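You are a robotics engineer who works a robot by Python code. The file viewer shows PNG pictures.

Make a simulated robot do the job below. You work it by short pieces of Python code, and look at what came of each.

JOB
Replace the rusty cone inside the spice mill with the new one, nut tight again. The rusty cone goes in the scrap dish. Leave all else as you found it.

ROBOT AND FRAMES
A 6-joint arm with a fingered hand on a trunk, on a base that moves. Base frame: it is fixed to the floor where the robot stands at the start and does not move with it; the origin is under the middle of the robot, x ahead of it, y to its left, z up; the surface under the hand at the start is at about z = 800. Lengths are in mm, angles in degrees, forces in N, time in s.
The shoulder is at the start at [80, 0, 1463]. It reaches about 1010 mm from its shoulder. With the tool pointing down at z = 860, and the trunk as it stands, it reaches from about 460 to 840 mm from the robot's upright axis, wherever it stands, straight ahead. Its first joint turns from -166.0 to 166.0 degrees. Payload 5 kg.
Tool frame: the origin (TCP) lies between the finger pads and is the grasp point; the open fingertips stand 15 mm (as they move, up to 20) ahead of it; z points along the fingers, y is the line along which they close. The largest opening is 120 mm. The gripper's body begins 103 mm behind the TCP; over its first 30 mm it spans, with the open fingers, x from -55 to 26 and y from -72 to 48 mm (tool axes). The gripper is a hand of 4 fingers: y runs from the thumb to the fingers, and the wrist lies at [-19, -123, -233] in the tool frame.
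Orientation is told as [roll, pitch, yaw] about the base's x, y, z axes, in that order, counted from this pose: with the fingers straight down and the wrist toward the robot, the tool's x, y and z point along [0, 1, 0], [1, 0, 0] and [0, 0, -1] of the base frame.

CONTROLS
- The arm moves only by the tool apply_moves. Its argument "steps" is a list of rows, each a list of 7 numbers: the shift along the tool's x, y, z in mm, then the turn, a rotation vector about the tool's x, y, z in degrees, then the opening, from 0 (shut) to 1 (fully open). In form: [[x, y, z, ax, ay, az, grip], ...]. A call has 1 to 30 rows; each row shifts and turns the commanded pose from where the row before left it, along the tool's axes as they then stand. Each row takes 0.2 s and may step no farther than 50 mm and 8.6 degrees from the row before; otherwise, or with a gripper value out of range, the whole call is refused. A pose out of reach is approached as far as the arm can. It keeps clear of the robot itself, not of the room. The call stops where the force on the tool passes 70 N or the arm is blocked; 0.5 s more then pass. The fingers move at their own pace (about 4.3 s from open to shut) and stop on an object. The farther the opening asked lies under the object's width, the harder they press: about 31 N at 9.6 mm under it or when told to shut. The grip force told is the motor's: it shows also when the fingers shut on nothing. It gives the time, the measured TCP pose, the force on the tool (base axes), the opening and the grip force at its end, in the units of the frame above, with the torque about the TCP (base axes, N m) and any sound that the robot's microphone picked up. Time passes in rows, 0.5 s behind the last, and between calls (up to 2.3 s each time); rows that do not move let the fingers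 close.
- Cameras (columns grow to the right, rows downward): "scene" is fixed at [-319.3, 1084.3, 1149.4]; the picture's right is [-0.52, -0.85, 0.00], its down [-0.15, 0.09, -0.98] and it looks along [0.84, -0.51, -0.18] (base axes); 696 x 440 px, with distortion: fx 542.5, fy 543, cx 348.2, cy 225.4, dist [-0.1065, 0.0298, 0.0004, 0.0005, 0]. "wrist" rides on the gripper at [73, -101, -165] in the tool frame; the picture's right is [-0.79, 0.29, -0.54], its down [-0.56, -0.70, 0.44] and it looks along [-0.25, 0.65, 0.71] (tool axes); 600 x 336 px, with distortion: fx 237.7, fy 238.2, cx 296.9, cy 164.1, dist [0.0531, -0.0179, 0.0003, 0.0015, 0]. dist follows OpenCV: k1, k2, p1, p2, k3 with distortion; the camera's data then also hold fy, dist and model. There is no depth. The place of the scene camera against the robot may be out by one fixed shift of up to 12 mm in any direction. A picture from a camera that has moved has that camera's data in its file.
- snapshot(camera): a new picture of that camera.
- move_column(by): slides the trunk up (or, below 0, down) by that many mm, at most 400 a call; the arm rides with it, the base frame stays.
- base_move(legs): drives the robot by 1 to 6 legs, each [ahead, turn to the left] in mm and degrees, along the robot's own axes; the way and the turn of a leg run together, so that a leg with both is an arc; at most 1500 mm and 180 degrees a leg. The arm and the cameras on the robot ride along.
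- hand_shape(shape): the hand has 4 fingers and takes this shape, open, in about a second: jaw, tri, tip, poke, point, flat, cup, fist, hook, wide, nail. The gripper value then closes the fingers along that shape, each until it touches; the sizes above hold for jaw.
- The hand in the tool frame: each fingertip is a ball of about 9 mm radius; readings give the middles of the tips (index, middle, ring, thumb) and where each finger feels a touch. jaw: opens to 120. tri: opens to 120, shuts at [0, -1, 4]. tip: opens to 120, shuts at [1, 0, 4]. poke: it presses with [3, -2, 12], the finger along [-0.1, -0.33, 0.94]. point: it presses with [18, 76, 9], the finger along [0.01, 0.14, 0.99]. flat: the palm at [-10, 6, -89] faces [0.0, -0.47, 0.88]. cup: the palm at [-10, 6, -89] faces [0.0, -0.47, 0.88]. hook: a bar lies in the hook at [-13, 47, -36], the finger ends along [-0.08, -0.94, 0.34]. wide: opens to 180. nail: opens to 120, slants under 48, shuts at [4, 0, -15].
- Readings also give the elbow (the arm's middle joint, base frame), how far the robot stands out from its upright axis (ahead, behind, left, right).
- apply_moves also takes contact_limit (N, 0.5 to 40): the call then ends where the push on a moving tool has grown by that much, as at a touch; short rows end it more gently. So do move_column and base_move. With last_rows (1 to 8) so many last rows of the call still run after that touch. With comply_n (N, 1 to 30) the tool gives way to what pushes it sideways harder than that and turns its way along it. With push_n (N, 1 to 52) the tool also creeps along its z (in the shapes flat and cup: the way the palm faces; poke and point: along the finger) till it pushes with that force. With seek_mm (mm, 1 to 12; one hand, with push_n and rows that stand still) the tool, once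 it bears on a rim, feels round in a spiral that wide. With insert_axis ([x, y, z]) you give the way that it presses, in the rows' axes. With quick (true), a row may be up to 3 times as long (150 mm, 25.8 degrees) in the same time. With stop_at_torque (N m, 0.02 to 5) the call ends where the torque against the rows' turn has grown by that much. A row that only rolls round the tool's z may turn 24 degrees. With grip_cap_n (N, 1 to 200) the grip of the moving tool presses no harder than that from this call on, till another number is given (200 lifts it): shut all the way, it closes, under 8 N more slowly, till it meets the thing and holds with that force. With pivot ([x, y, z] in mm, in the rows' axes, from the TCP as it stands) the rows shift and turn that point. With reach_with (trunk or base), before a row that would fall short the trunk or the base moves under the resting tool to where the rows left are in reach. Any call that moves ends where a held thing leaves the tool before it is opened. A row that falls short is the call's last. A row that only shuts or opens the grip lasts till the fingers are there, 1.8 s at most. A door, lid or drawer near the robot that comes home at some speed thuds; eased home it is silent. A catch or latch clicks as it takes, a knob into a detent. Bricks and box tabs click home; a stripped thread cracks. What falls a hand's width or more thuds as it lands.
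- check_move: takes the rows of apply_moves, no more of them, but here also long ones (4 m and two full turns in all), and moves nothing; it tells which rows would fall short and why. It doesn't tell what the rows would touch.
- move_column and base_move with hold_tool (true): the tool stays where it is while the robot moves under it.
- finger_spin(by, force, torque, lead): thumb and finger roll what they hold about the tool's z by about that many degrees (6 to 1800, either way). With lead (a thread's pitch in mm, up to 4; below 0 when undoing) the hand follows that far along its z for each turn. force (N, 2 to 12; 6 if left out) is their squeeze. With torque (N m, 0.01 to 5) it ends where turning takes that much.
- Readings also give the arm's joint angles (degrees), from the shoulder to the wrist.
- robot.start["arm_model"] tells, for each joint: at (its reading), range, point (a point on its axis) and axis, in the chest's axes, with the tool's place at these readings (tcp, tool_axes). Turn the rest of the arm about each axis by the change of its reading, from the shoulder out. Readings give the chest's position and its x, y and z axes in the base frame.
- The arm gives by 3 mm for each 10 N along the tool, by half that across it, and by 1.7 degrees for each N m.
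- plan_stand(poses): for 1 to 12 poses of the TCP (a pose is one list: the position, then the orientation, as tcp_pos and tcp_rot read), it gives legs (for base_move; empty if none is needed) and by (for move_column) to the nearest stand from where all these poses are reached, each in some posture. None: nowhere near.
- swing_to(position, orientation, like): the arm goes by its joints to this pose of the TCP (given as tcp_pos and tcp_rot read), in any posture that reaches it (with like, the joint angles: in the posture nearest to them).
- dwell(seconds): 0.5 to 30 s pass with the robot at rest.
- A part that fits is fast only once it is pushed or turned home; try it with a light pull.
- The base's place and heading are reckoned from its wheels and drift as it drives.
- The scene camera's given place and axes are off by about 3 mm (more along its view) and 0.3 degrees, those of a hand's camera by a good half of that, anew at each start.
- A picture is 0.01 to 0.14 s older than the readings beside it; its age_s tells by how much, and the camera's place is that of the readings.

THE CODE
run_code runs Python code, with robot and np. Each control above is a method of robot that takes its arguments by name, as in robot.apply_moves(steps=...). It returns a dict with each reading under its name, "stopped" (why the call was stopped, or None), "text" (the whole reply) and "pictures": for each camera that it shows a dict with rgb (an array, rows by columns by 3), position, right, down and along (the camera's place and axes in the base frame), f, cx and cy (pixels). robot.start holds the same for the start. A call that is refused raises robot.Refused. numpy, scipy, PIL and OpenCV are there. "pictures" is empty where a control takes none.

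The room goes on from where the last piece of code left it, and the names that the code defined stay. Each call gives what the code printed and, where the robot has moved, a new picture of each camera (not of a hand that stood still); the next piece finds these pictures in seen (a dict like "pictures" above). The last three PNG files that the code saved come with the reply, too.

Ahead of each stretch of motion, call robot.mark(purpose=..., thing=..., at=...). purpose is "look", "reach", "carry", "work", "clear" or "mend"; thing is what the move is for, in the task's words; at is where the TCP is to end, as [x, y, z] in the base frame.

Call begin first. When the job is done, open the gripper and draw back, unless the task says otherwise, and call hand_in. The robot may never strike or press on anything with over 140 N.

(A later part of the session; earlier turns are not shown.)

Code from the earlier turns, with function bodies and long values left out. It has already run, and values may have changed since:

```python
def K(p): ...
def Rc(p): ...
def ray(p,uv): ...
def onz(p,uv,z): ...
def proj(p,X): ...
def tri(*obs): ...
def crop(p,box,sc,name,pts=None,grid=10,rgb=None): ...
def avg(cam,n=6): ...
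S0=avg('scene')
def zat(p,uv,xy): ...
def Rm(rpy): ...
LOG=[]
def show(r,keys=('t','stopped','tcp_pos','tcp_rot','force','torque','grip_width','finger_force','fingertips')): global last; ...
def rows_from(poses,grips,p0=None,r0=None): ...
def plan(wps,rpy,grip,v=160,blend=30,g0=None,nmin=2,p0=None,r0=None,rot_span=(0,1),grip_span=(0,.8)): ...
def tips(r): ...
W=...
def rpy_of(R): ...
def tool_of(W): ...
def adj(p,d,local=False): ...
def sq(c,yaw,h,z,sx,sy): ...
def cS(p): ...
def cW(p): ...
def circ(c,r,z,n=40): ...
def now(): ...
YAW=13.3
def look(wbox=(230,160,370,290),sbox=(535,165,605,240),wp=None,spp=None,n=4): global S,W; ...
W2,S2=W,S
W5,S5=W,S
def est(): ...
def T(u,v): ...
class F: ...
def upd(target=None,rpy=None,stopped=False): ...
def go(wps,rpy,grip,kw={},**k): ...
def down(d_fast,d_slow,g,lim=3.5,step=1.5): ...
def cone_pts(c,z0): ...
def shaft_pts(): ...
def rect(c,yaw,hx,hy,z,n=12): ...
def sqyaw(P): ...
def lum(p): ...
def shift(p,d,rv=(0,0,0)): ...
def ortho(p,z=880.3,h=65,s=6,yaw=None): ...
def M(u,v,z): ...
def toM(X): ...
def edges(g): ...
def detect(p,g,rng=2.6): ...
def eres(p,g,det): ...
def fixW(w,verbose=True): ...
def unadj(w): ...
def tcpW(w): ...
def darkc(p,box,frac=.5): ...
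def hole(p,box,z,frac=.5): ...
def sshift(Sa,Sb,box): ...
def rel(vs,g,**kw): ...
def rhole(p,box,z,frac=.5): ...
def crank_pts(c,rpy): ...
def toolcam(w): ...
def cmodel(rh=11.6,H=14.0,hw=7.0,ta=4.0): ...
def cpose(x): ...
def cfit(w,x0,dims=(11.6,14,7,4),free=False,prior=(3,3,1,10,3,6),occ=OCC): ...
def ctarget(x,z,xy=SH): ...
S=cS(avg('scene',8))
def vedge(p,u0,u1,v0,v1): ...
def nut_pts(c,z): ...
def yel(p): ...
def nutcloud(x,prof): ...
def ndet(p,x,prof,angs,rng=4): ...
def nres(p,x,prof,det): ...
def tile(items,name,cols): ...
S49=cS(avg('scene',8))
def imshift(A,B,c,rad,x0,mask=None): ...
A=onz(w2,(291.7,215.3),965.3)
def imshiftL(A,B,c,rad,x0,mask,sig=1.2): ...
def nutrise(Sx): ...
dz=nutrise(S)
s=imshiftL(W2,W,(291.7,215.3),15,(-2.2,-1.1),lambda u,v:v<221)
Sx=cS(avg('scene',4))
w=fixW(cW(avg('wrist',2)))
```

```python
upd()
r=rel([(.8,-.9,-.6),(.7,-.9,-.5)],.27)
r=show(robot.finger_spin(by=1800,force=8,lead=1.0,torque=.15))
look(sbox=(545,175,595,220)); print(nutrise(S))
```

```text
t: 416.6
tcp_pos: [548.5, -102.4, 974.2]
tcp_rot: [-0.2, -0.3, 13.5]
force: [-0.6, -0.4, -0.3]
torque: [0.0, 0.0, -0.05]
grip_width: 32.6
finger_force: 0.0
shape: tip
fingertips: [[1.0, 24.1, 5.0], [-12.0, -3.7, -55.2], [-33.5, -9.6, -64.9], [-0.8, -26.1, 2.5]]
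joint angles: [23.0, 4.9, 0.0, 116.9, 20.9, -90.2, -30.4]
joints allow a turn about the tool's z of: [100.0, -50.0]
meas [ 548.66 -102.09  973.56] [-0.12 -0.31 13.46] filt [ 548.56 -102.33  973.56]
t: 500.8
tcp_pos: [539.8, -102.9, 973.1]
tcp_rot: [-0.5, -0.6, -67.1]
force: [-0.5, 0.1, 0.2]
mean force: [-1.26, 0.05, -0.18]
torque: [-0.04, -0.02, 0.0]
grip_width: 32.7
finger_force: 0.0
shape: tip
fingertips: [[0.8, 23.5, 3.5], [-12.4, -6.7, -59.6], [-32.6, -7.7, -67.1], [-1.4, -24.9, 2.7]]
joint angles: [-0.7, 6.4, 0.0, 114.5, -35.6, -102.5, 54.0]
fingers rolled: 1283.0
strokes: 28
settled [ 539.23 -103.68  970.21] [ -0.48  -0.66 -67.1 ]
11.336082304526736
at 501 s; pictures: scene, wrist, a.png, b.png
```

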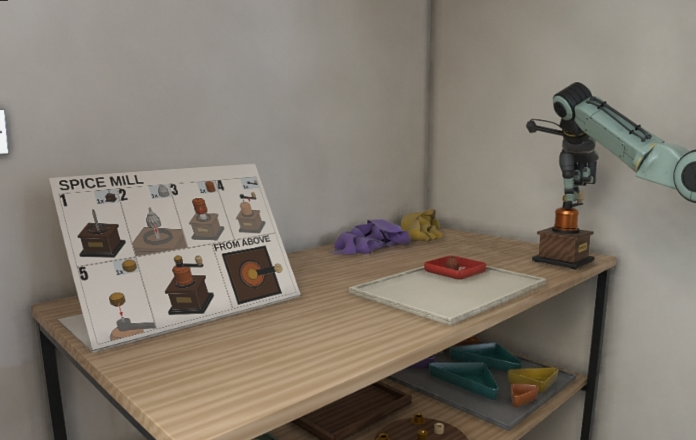

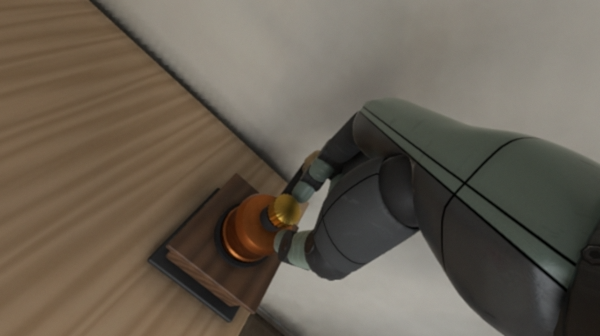

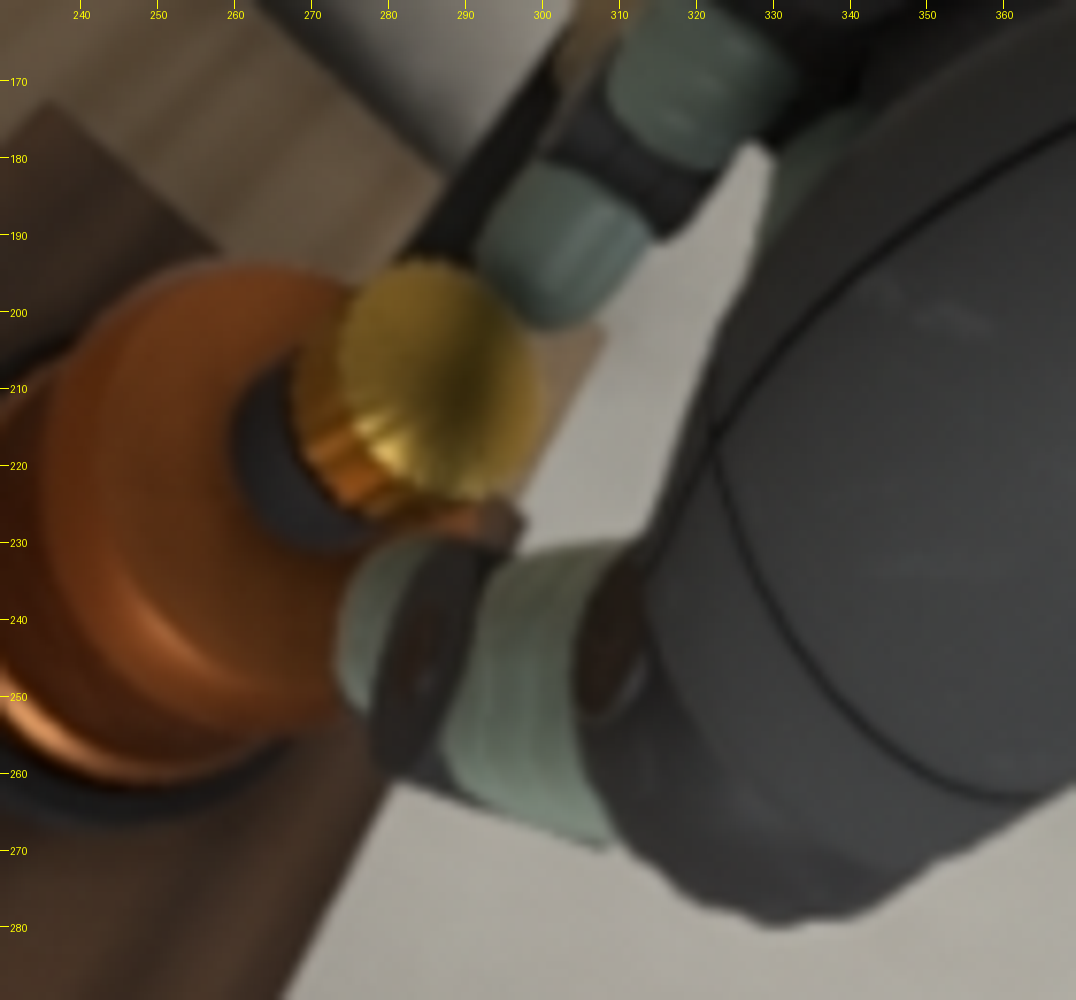

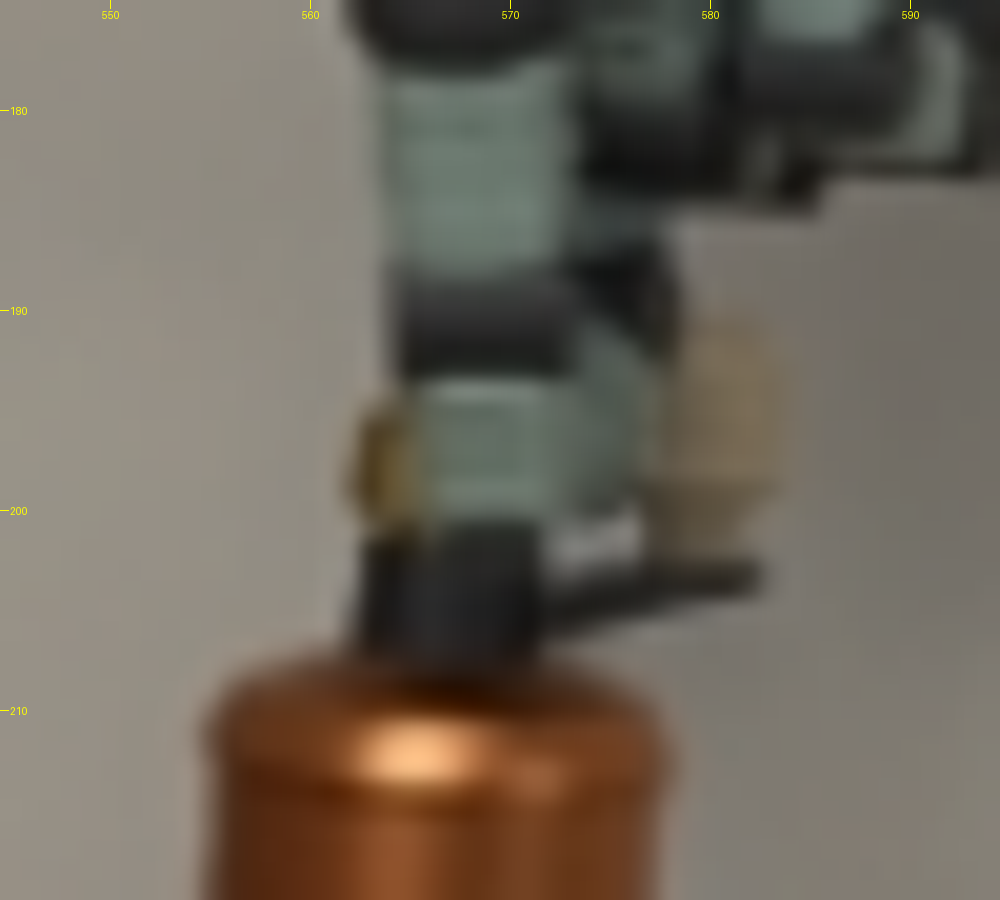

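```python
upd()
r=go([(549.2,-102.4,969.6)],[0,0,YAW],.33,v=60)
look(sbox=(545,175,595,220)); W52,S52=W,S
w=fixW(W); s=imshiftL(W2,W,(291.7,215.3),15,(.1,.1),lambda u,v:v<226)
print(nutrise(S),tcpW(w),tcpW(W),s[:2]); print(sshift(S2,S,(530,222,596,270)))
crop(S2,(545,175,595,220),20,'c.png')
```

```text
t: 504.7
tcp_pos: [550.0, -102.6, 970.2]
tcp_rot: [-0.1, -0.2, 13.1]
force: [0.2, 0.4, -0.2]
torque: [0.01, 0.03, 0.01]
grip_width: 40.6
finger_force: 0.1
shape: tip
fingertips: [[-0.3, 27.7, 5.4], [-10.8, -4.4, -55.9], [-33.4, -8.3, -66.8], [-1.2, -29.3, 3.8]]
joint angles: [23.0, 4.8, 0.0, 116.3, 20.8, -89.6, -30.3]
joints allow a turn about the tool's z of: [100.0, -60.0]
meas [ 549.99 -102.26  969.66] [-0.04 -0.17 13.09] filt [ 549.65 -102.32  969.63]
settled [ 549.98 -101.92  969.11] [ 0.02 -0.14 13.08]
-0.1870072463768196 (array([ 549.97, -102.92,  969.21]), array([ 0.03, -0.15, 13.1 ])) (array([ 549.98, -101.92,  969.11]), array([ 0.02, -0.14, 13.08])) [-1.39 -0.63]
[-0.01  0.01  1.  ]
at 505 s; pictures: scene, wrist, a.png, b.png, c.png
```

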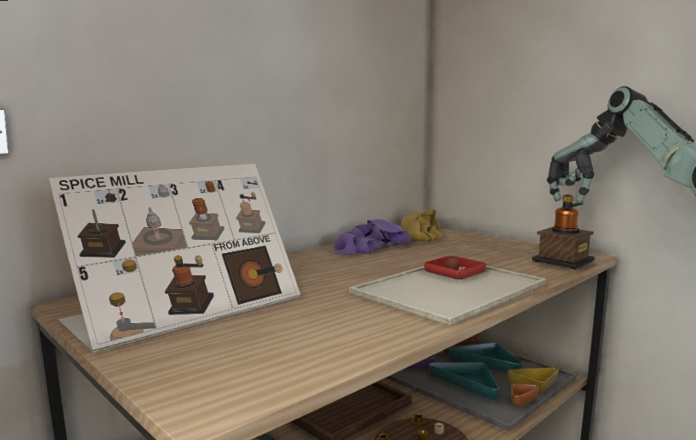

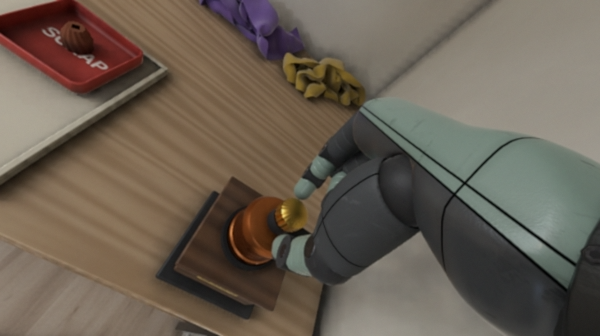

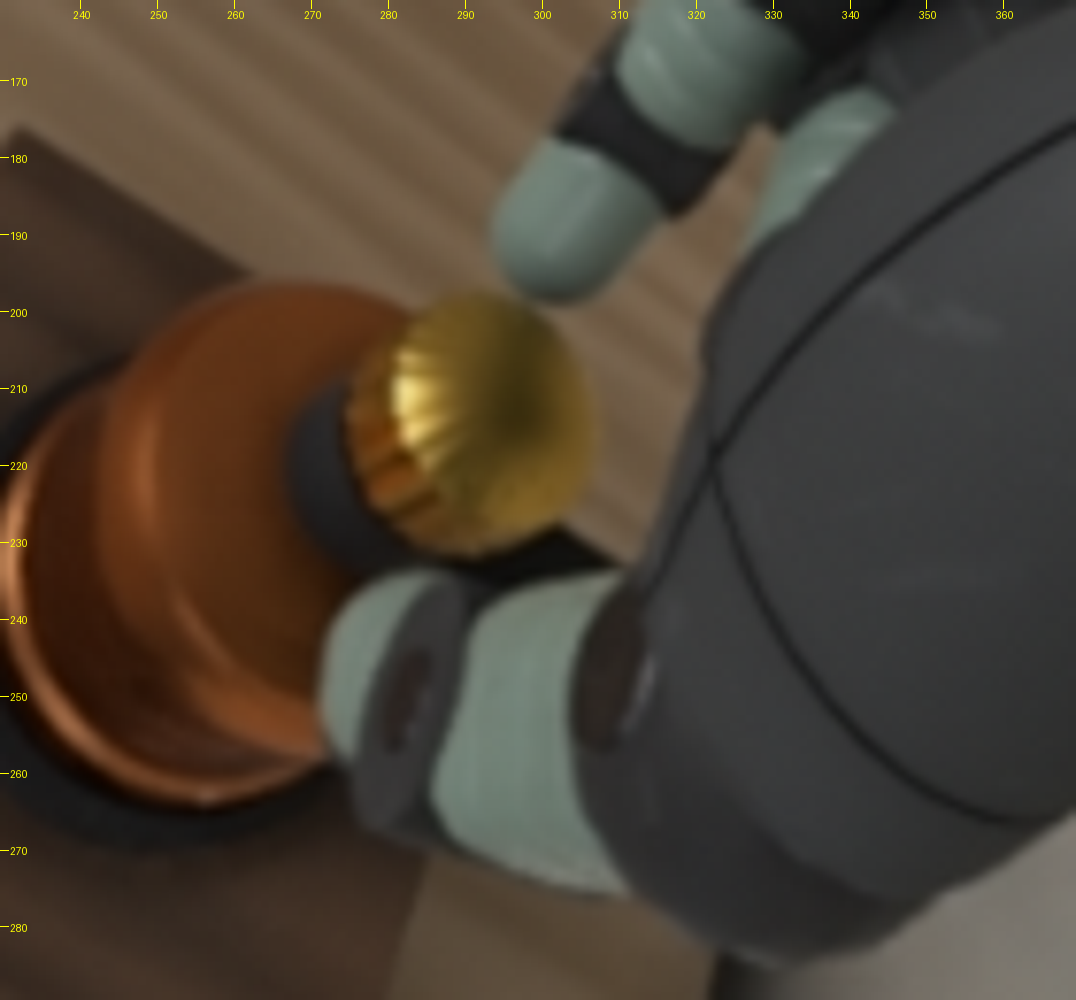

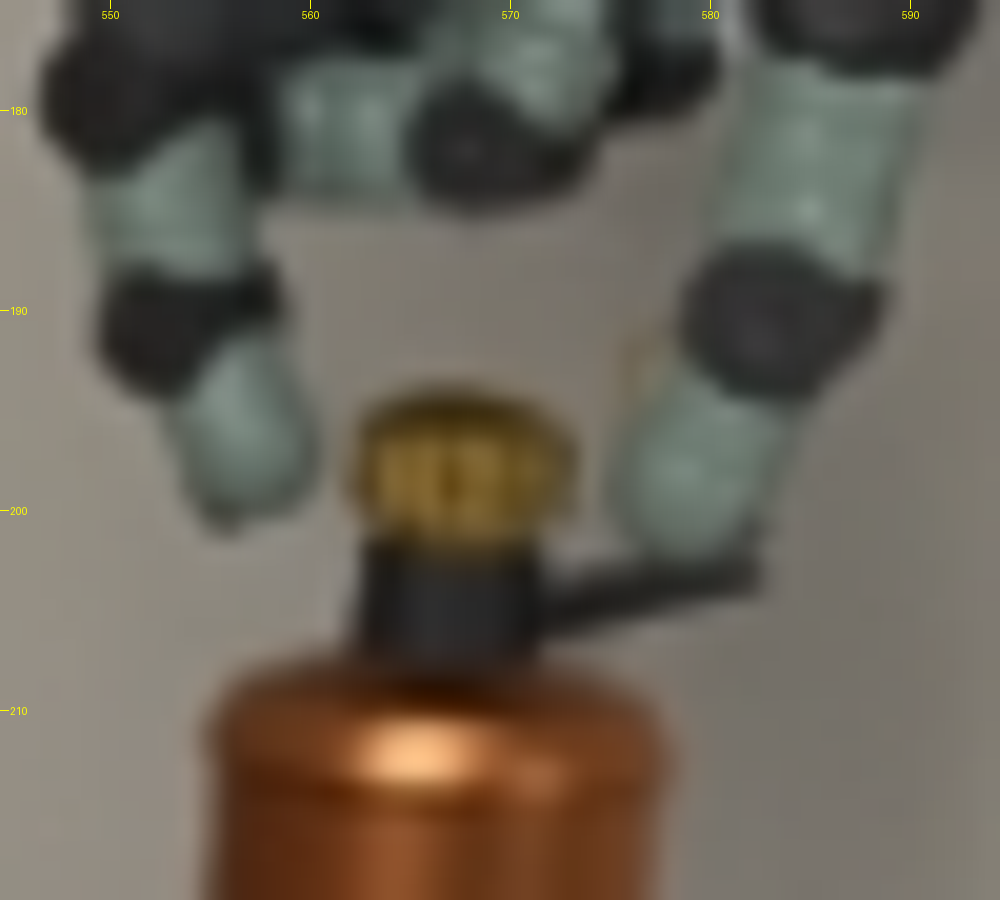

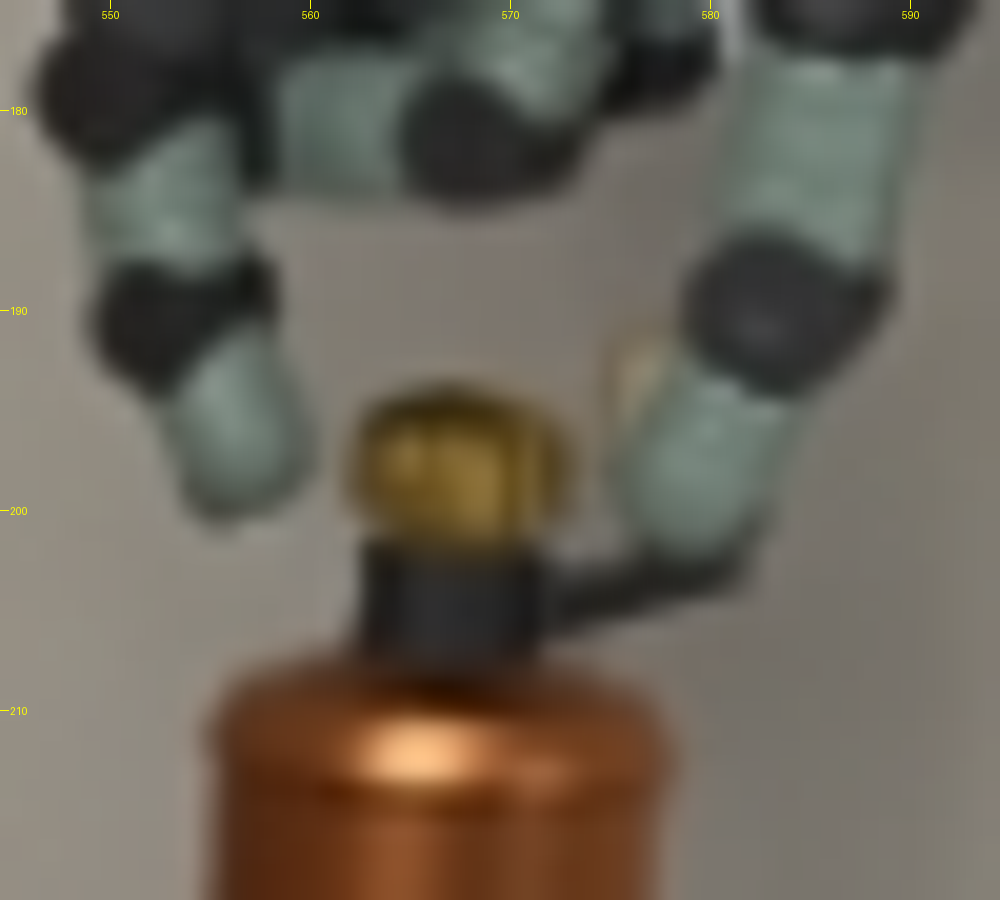

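```python
r=show(robot.apply_moves(steps=[[.2,-.4,0,0,0,0,0]]+[[0,0,0,0,0,0,0]]*6,grip_cap_n=24))
r=show(robot.apply_moves(steps=[[0,0,.005,0,0,2,0]]*25,stop_at_torque=.2,pivot=[.6,0,0]))
look(sbox=(545,175,595,220)); W53,S53=W,S; print(nutrise(S),sshift(S2,S,(530,222,596,270)))
```

```text
t: 507.4
tcp_pos: [549.7, -104.3, 968.8]
tcp_rot: [-0.2, -0.2, 13.2]
force: [3.0, -3.8, 0.0]
mean force: [2.75, -3.38, 0.02]
torque: [-0.05, -0.01, -0.08]
grip_width: 22.1
finger_force: 23.8
shape: tip
fingertips: [[0.0, 18.0, 4.3], [-10.7, -2.9, -69.5], [-32.8, -5.4, -77.9], [-0.3, -19.9, 3.1]]
touch: [[2.8, 12.6, 3.6], -, -, [1.0, -12.8, 2.5]]
joint angles: [23.0, 4.7, 0.0, 116.2, 20.8, -89.4, -30.6]
joints allow a turn about the tool's z of: [100.0, -60.0]
t: 512.4
tcp_pos: [548.7, -104.0, 968.2]
tcp_rot: [0.2, -0.3, -16.1]
force: [0.6, -0.7, 0.9]
torque: [0.01, -0.02, 0.25]
grip_width: 20.7
finger_force: 23.3
shape: tip
fingertips: [[4.0, 17.8, 4.7], [-10.7, -2.9, -69.5], [-32.8, -5.4, -77.9], [5.2, -21.8, 3.6]]
touch: [[4.1, 11.6, 5.4], -, -, [4.8, -13.7, 3.1]]
joint angles: [14.5, 0.9, 0.0, 120.7, -0.9, -84.3, 1.5]
joints allow a turn about the tool's z of: [70.0, -90.0]
stopped in row 16: the torque grew by the amount asked; the commanded pose is now the measured one
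settled [ 549.32 -104.91  967.55] [  0.13  -0.35 -16.05]
-0.3204008179959334 [-0.    0.01  1.  ]
at 512 s; pictures: scene, wrist, a.png, b.png
```

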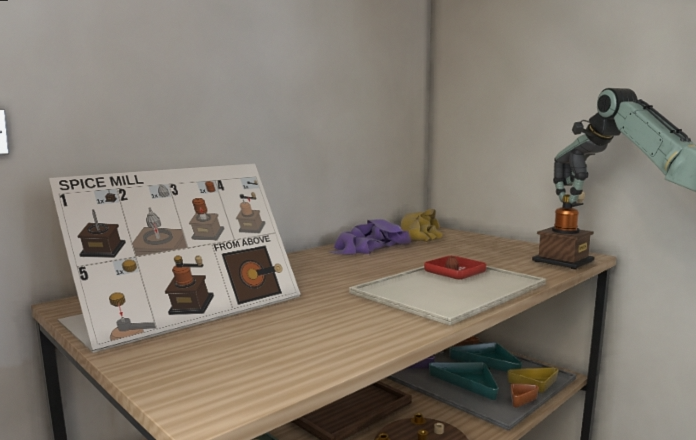

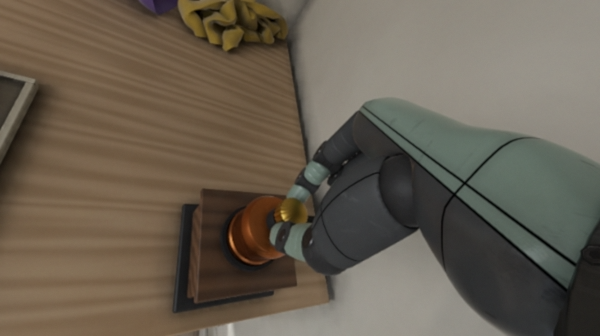

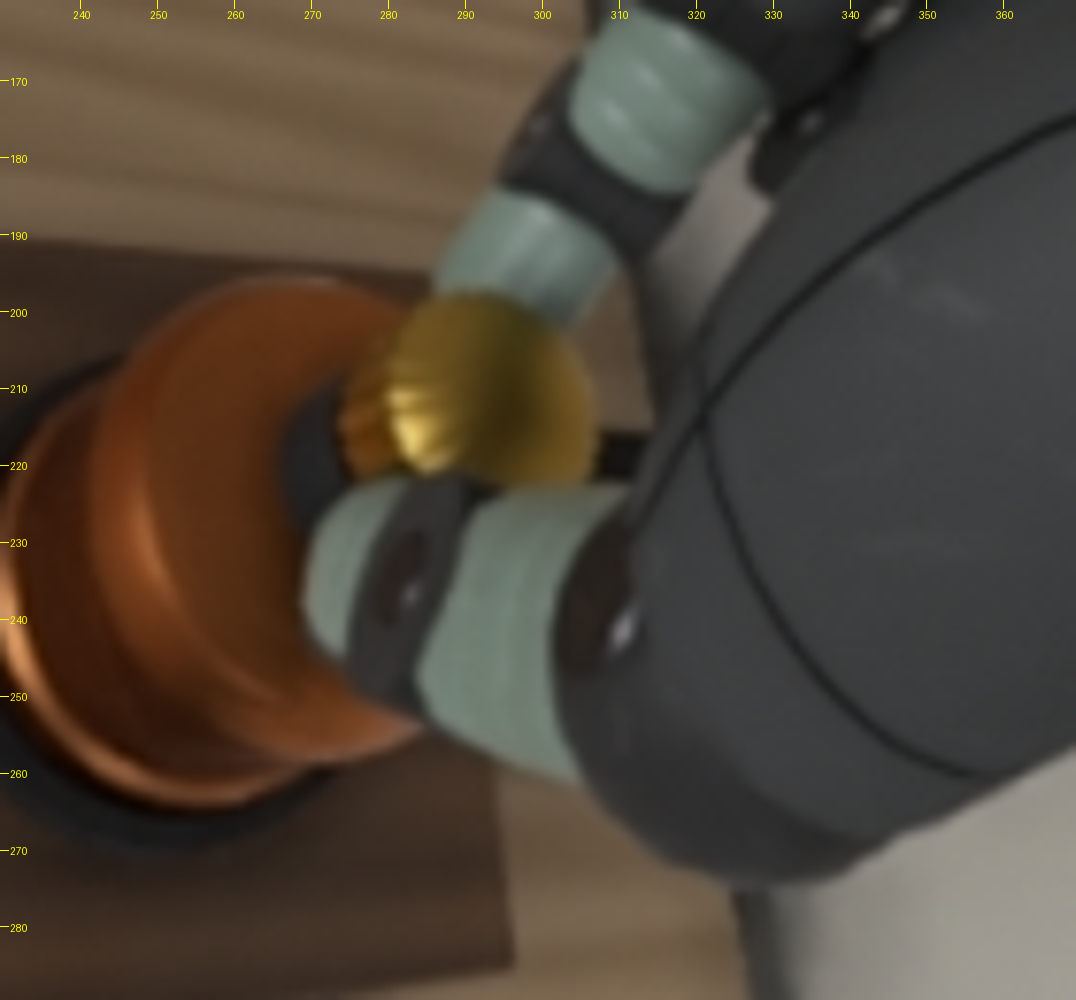

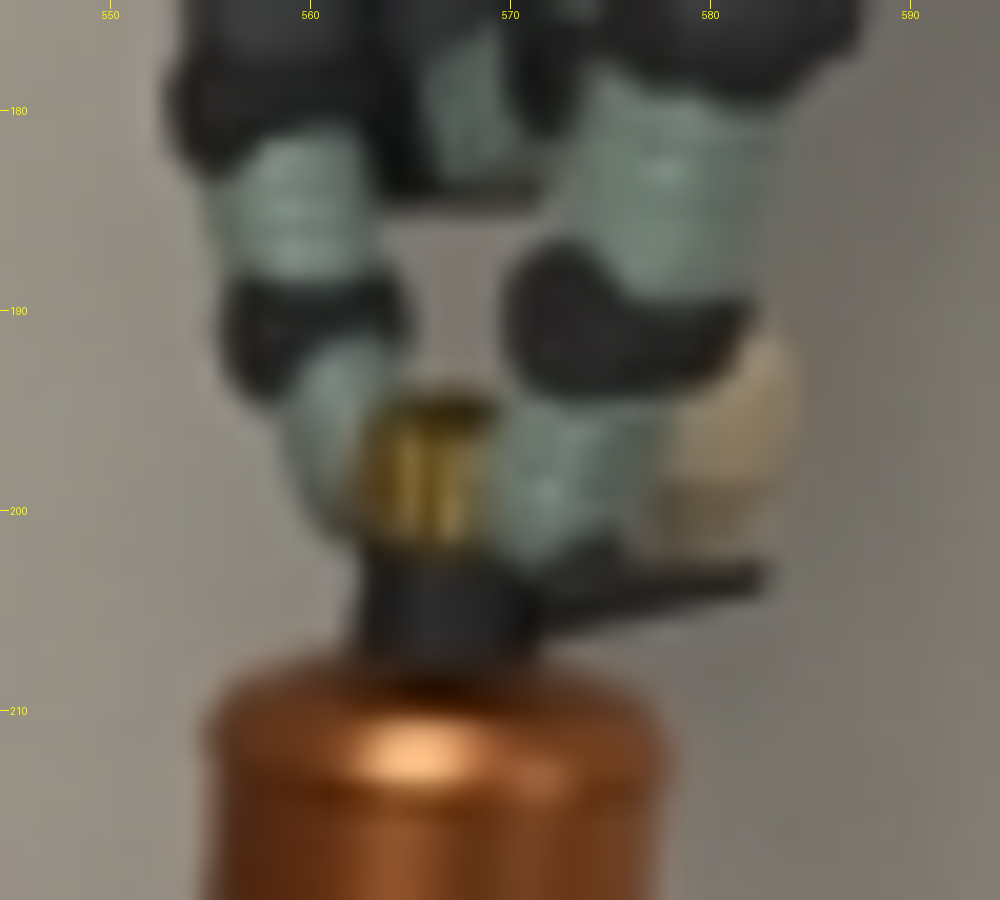

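```python
robot.mark(purpose='clear',thing='nut',at=[548,120,1090])
r=show(robot.apply_moves(steps=[[0,0,0,0,0,0,.38]],grip_cap_n=200)); upd()
r=go([(*F.p[:2],1070),(548,120,1090)],[0,0,0],1,v=170,blend=55,g0=.38,grip_span=(.15,1),rot_span=(.15,.9))
look(wbox=(100,100,450,336),sbox=(520,180,610,280),n=6); W54,S54=W,S
print(nutrise(S),sshift(S0,S,(530,222,596,270)))
tile([(v,(520,180,610,280),7,None) for v in(S0,S)],'b.png',2)
tile([(v,(325,200,555,330),5,None) for v in(S0,S)],'c.png',1)
print([ (l.get('t'),[x for x in l['text'].split('\n') if 'sound' in x or 'heard' in x]) for l in LOG if 'sound' in l['text'] or 'heard' in l['text']])
```

```text
t: 514.1
tcp_pos: [548.6, -103.8, 968.1]
tcp_rot: [0.1, -0.2, -16.5]
force: [0.7, 0.4, -0.1]
mean force: [0.28, -0.2, 0.36]
torque: [0.02, -0.01, 0.01]
grip_width: 45.9
finger_force: 0.1
shape: tip
fingertips: [[1.0, 31.9, 4.7], [-11.7, -4.1, -56.1], [-32.1, -7.5, -66.1], [0.7, -32.7, 4.3]]
joint angles: [14.3, 0.9, 0.0, 120.7, -1.2, -84.4, 1.9]
joints allow a turn about the tool's z of: [70.0, -90.0]
t: 517.3
tcp_pos: [548.9, 120.9, 1090.7]
tcp_rot: [-0.3, 0.4, -0.5]
force: [0.8, -0.9, 0.6]
torque: [0.03, 0.0, -0.05]
grip_width: 120.0
finger_force: 0.0
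shape: tip
fingertips: [[-0.1, 69.0, 2.5], [-11.7, -4.1, -56.1], [-33.7, -8.6, -65.0], [0.0, -69.8, 1.8]]
joint angles: [-16.6, 12.9, 0.0, 130.6, -10.7, -107.7, 10.3]
joints allow a turn about the tool's z of: [30.0, -60.0]
meas [ 549.    121.12 1090.03] [-0.22  0.26 -0.46] filt [ 548.57  120.64 1090.02]
settled [ 549.1   121.35 1089.36] [-0.15  0.13 -0.41]
0.050738646101099794 [-0.07  0.03  0.98]
[]
at 517 s; pictures: scene, wrist, a.png, b.png, c.png
```

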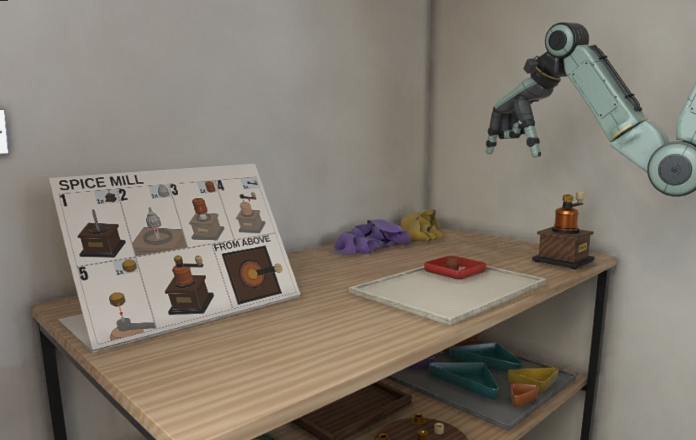

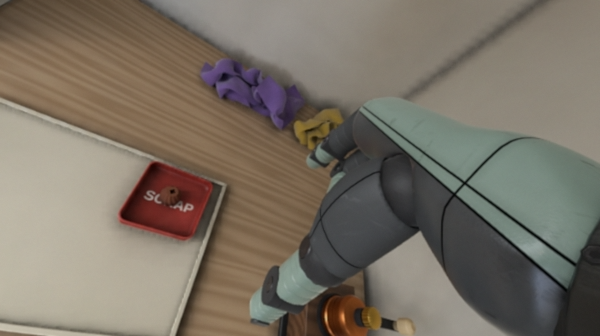

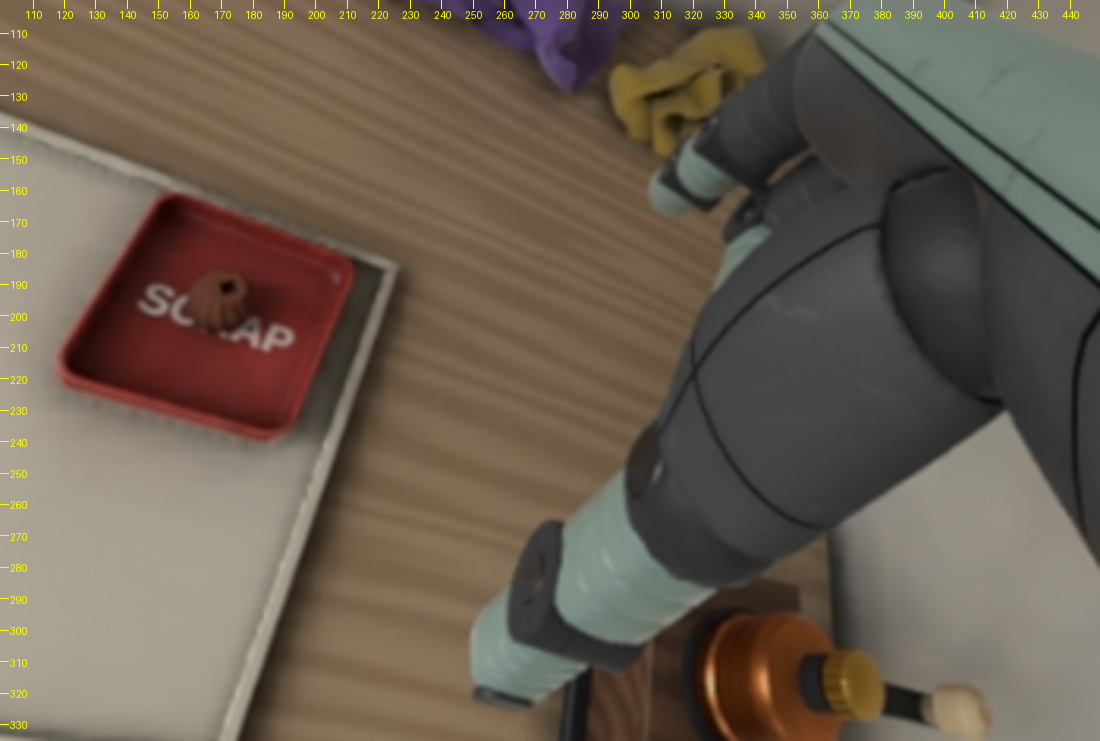

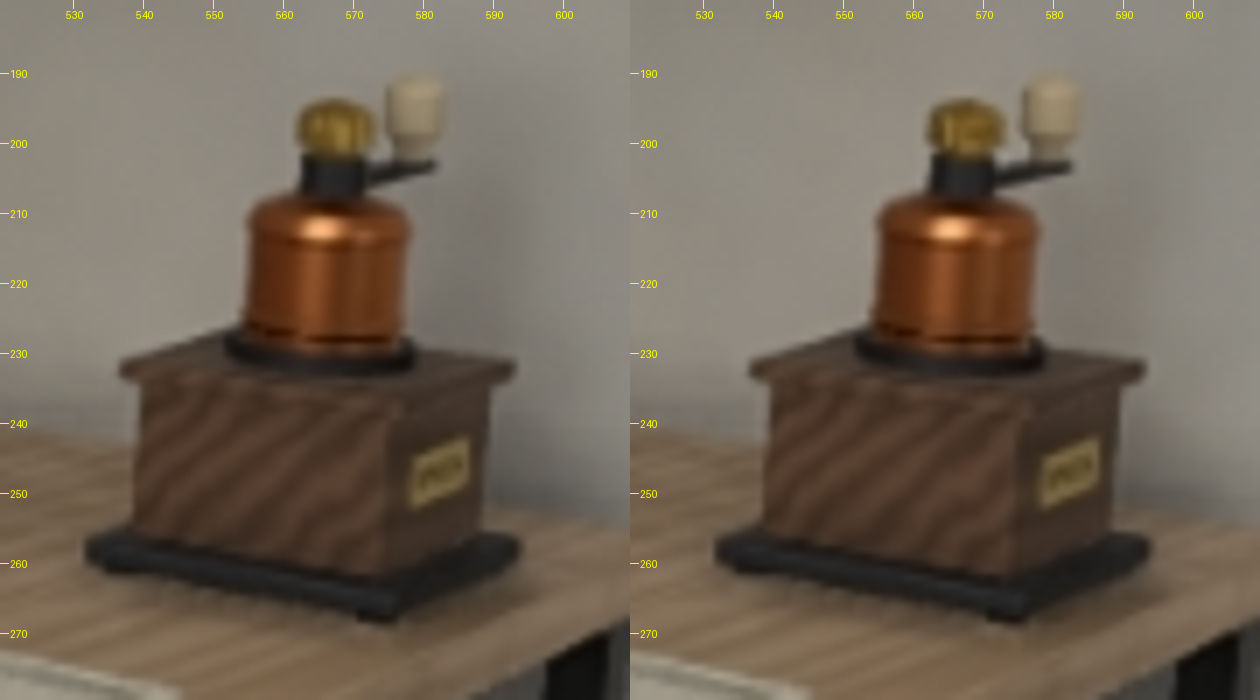

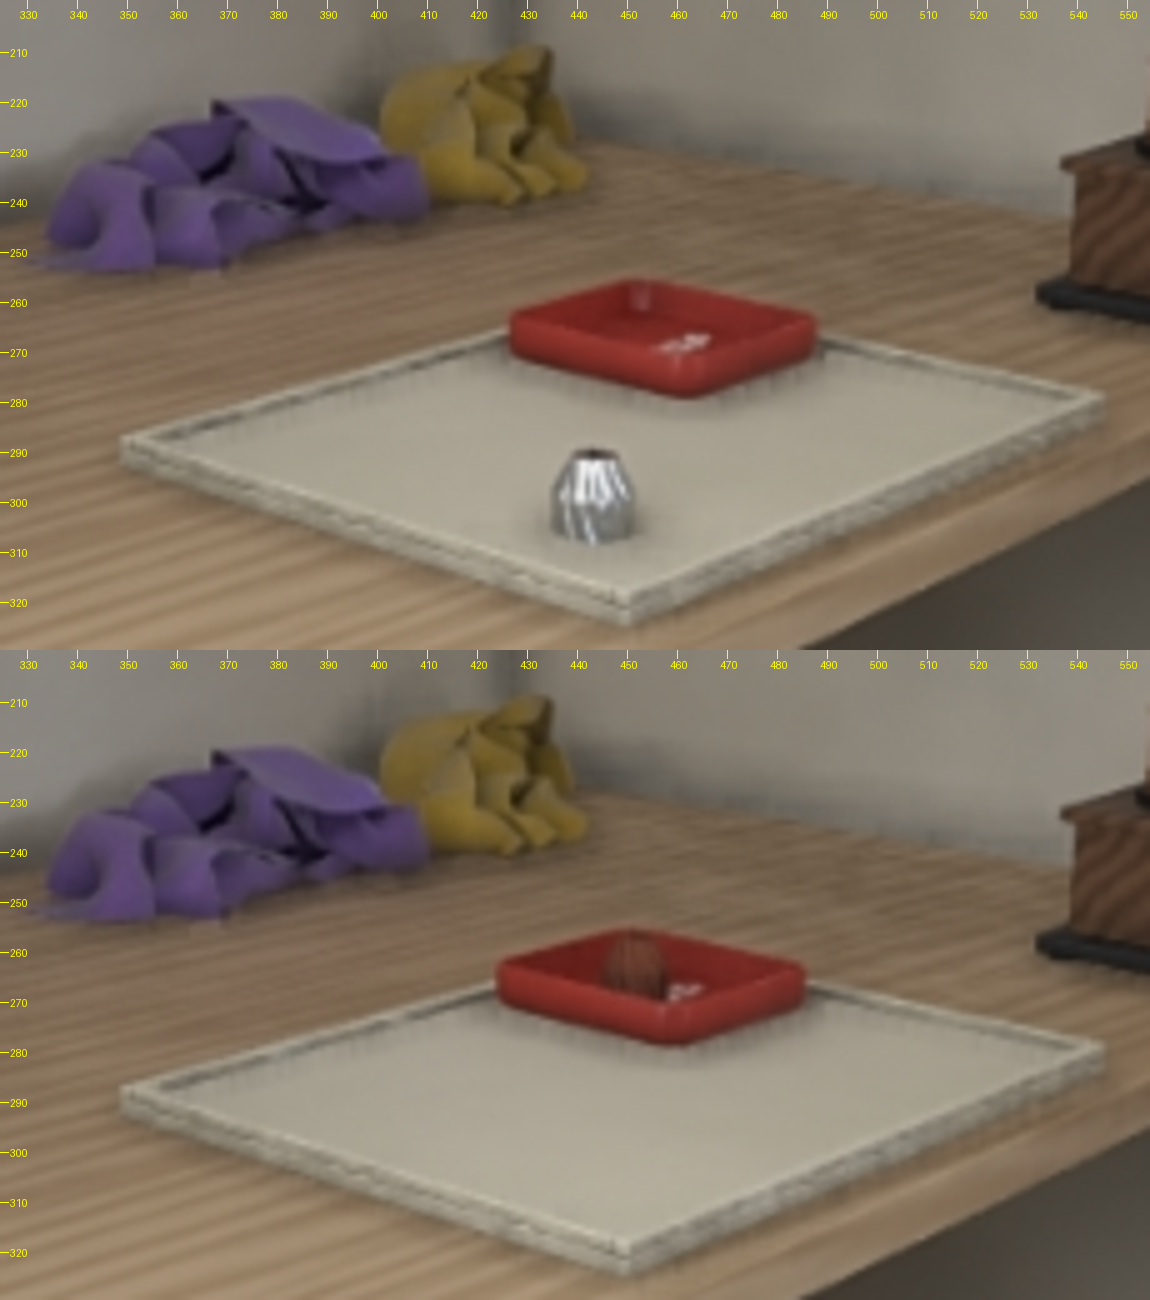

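Request:
hand_in()

```text
Handed in.
```

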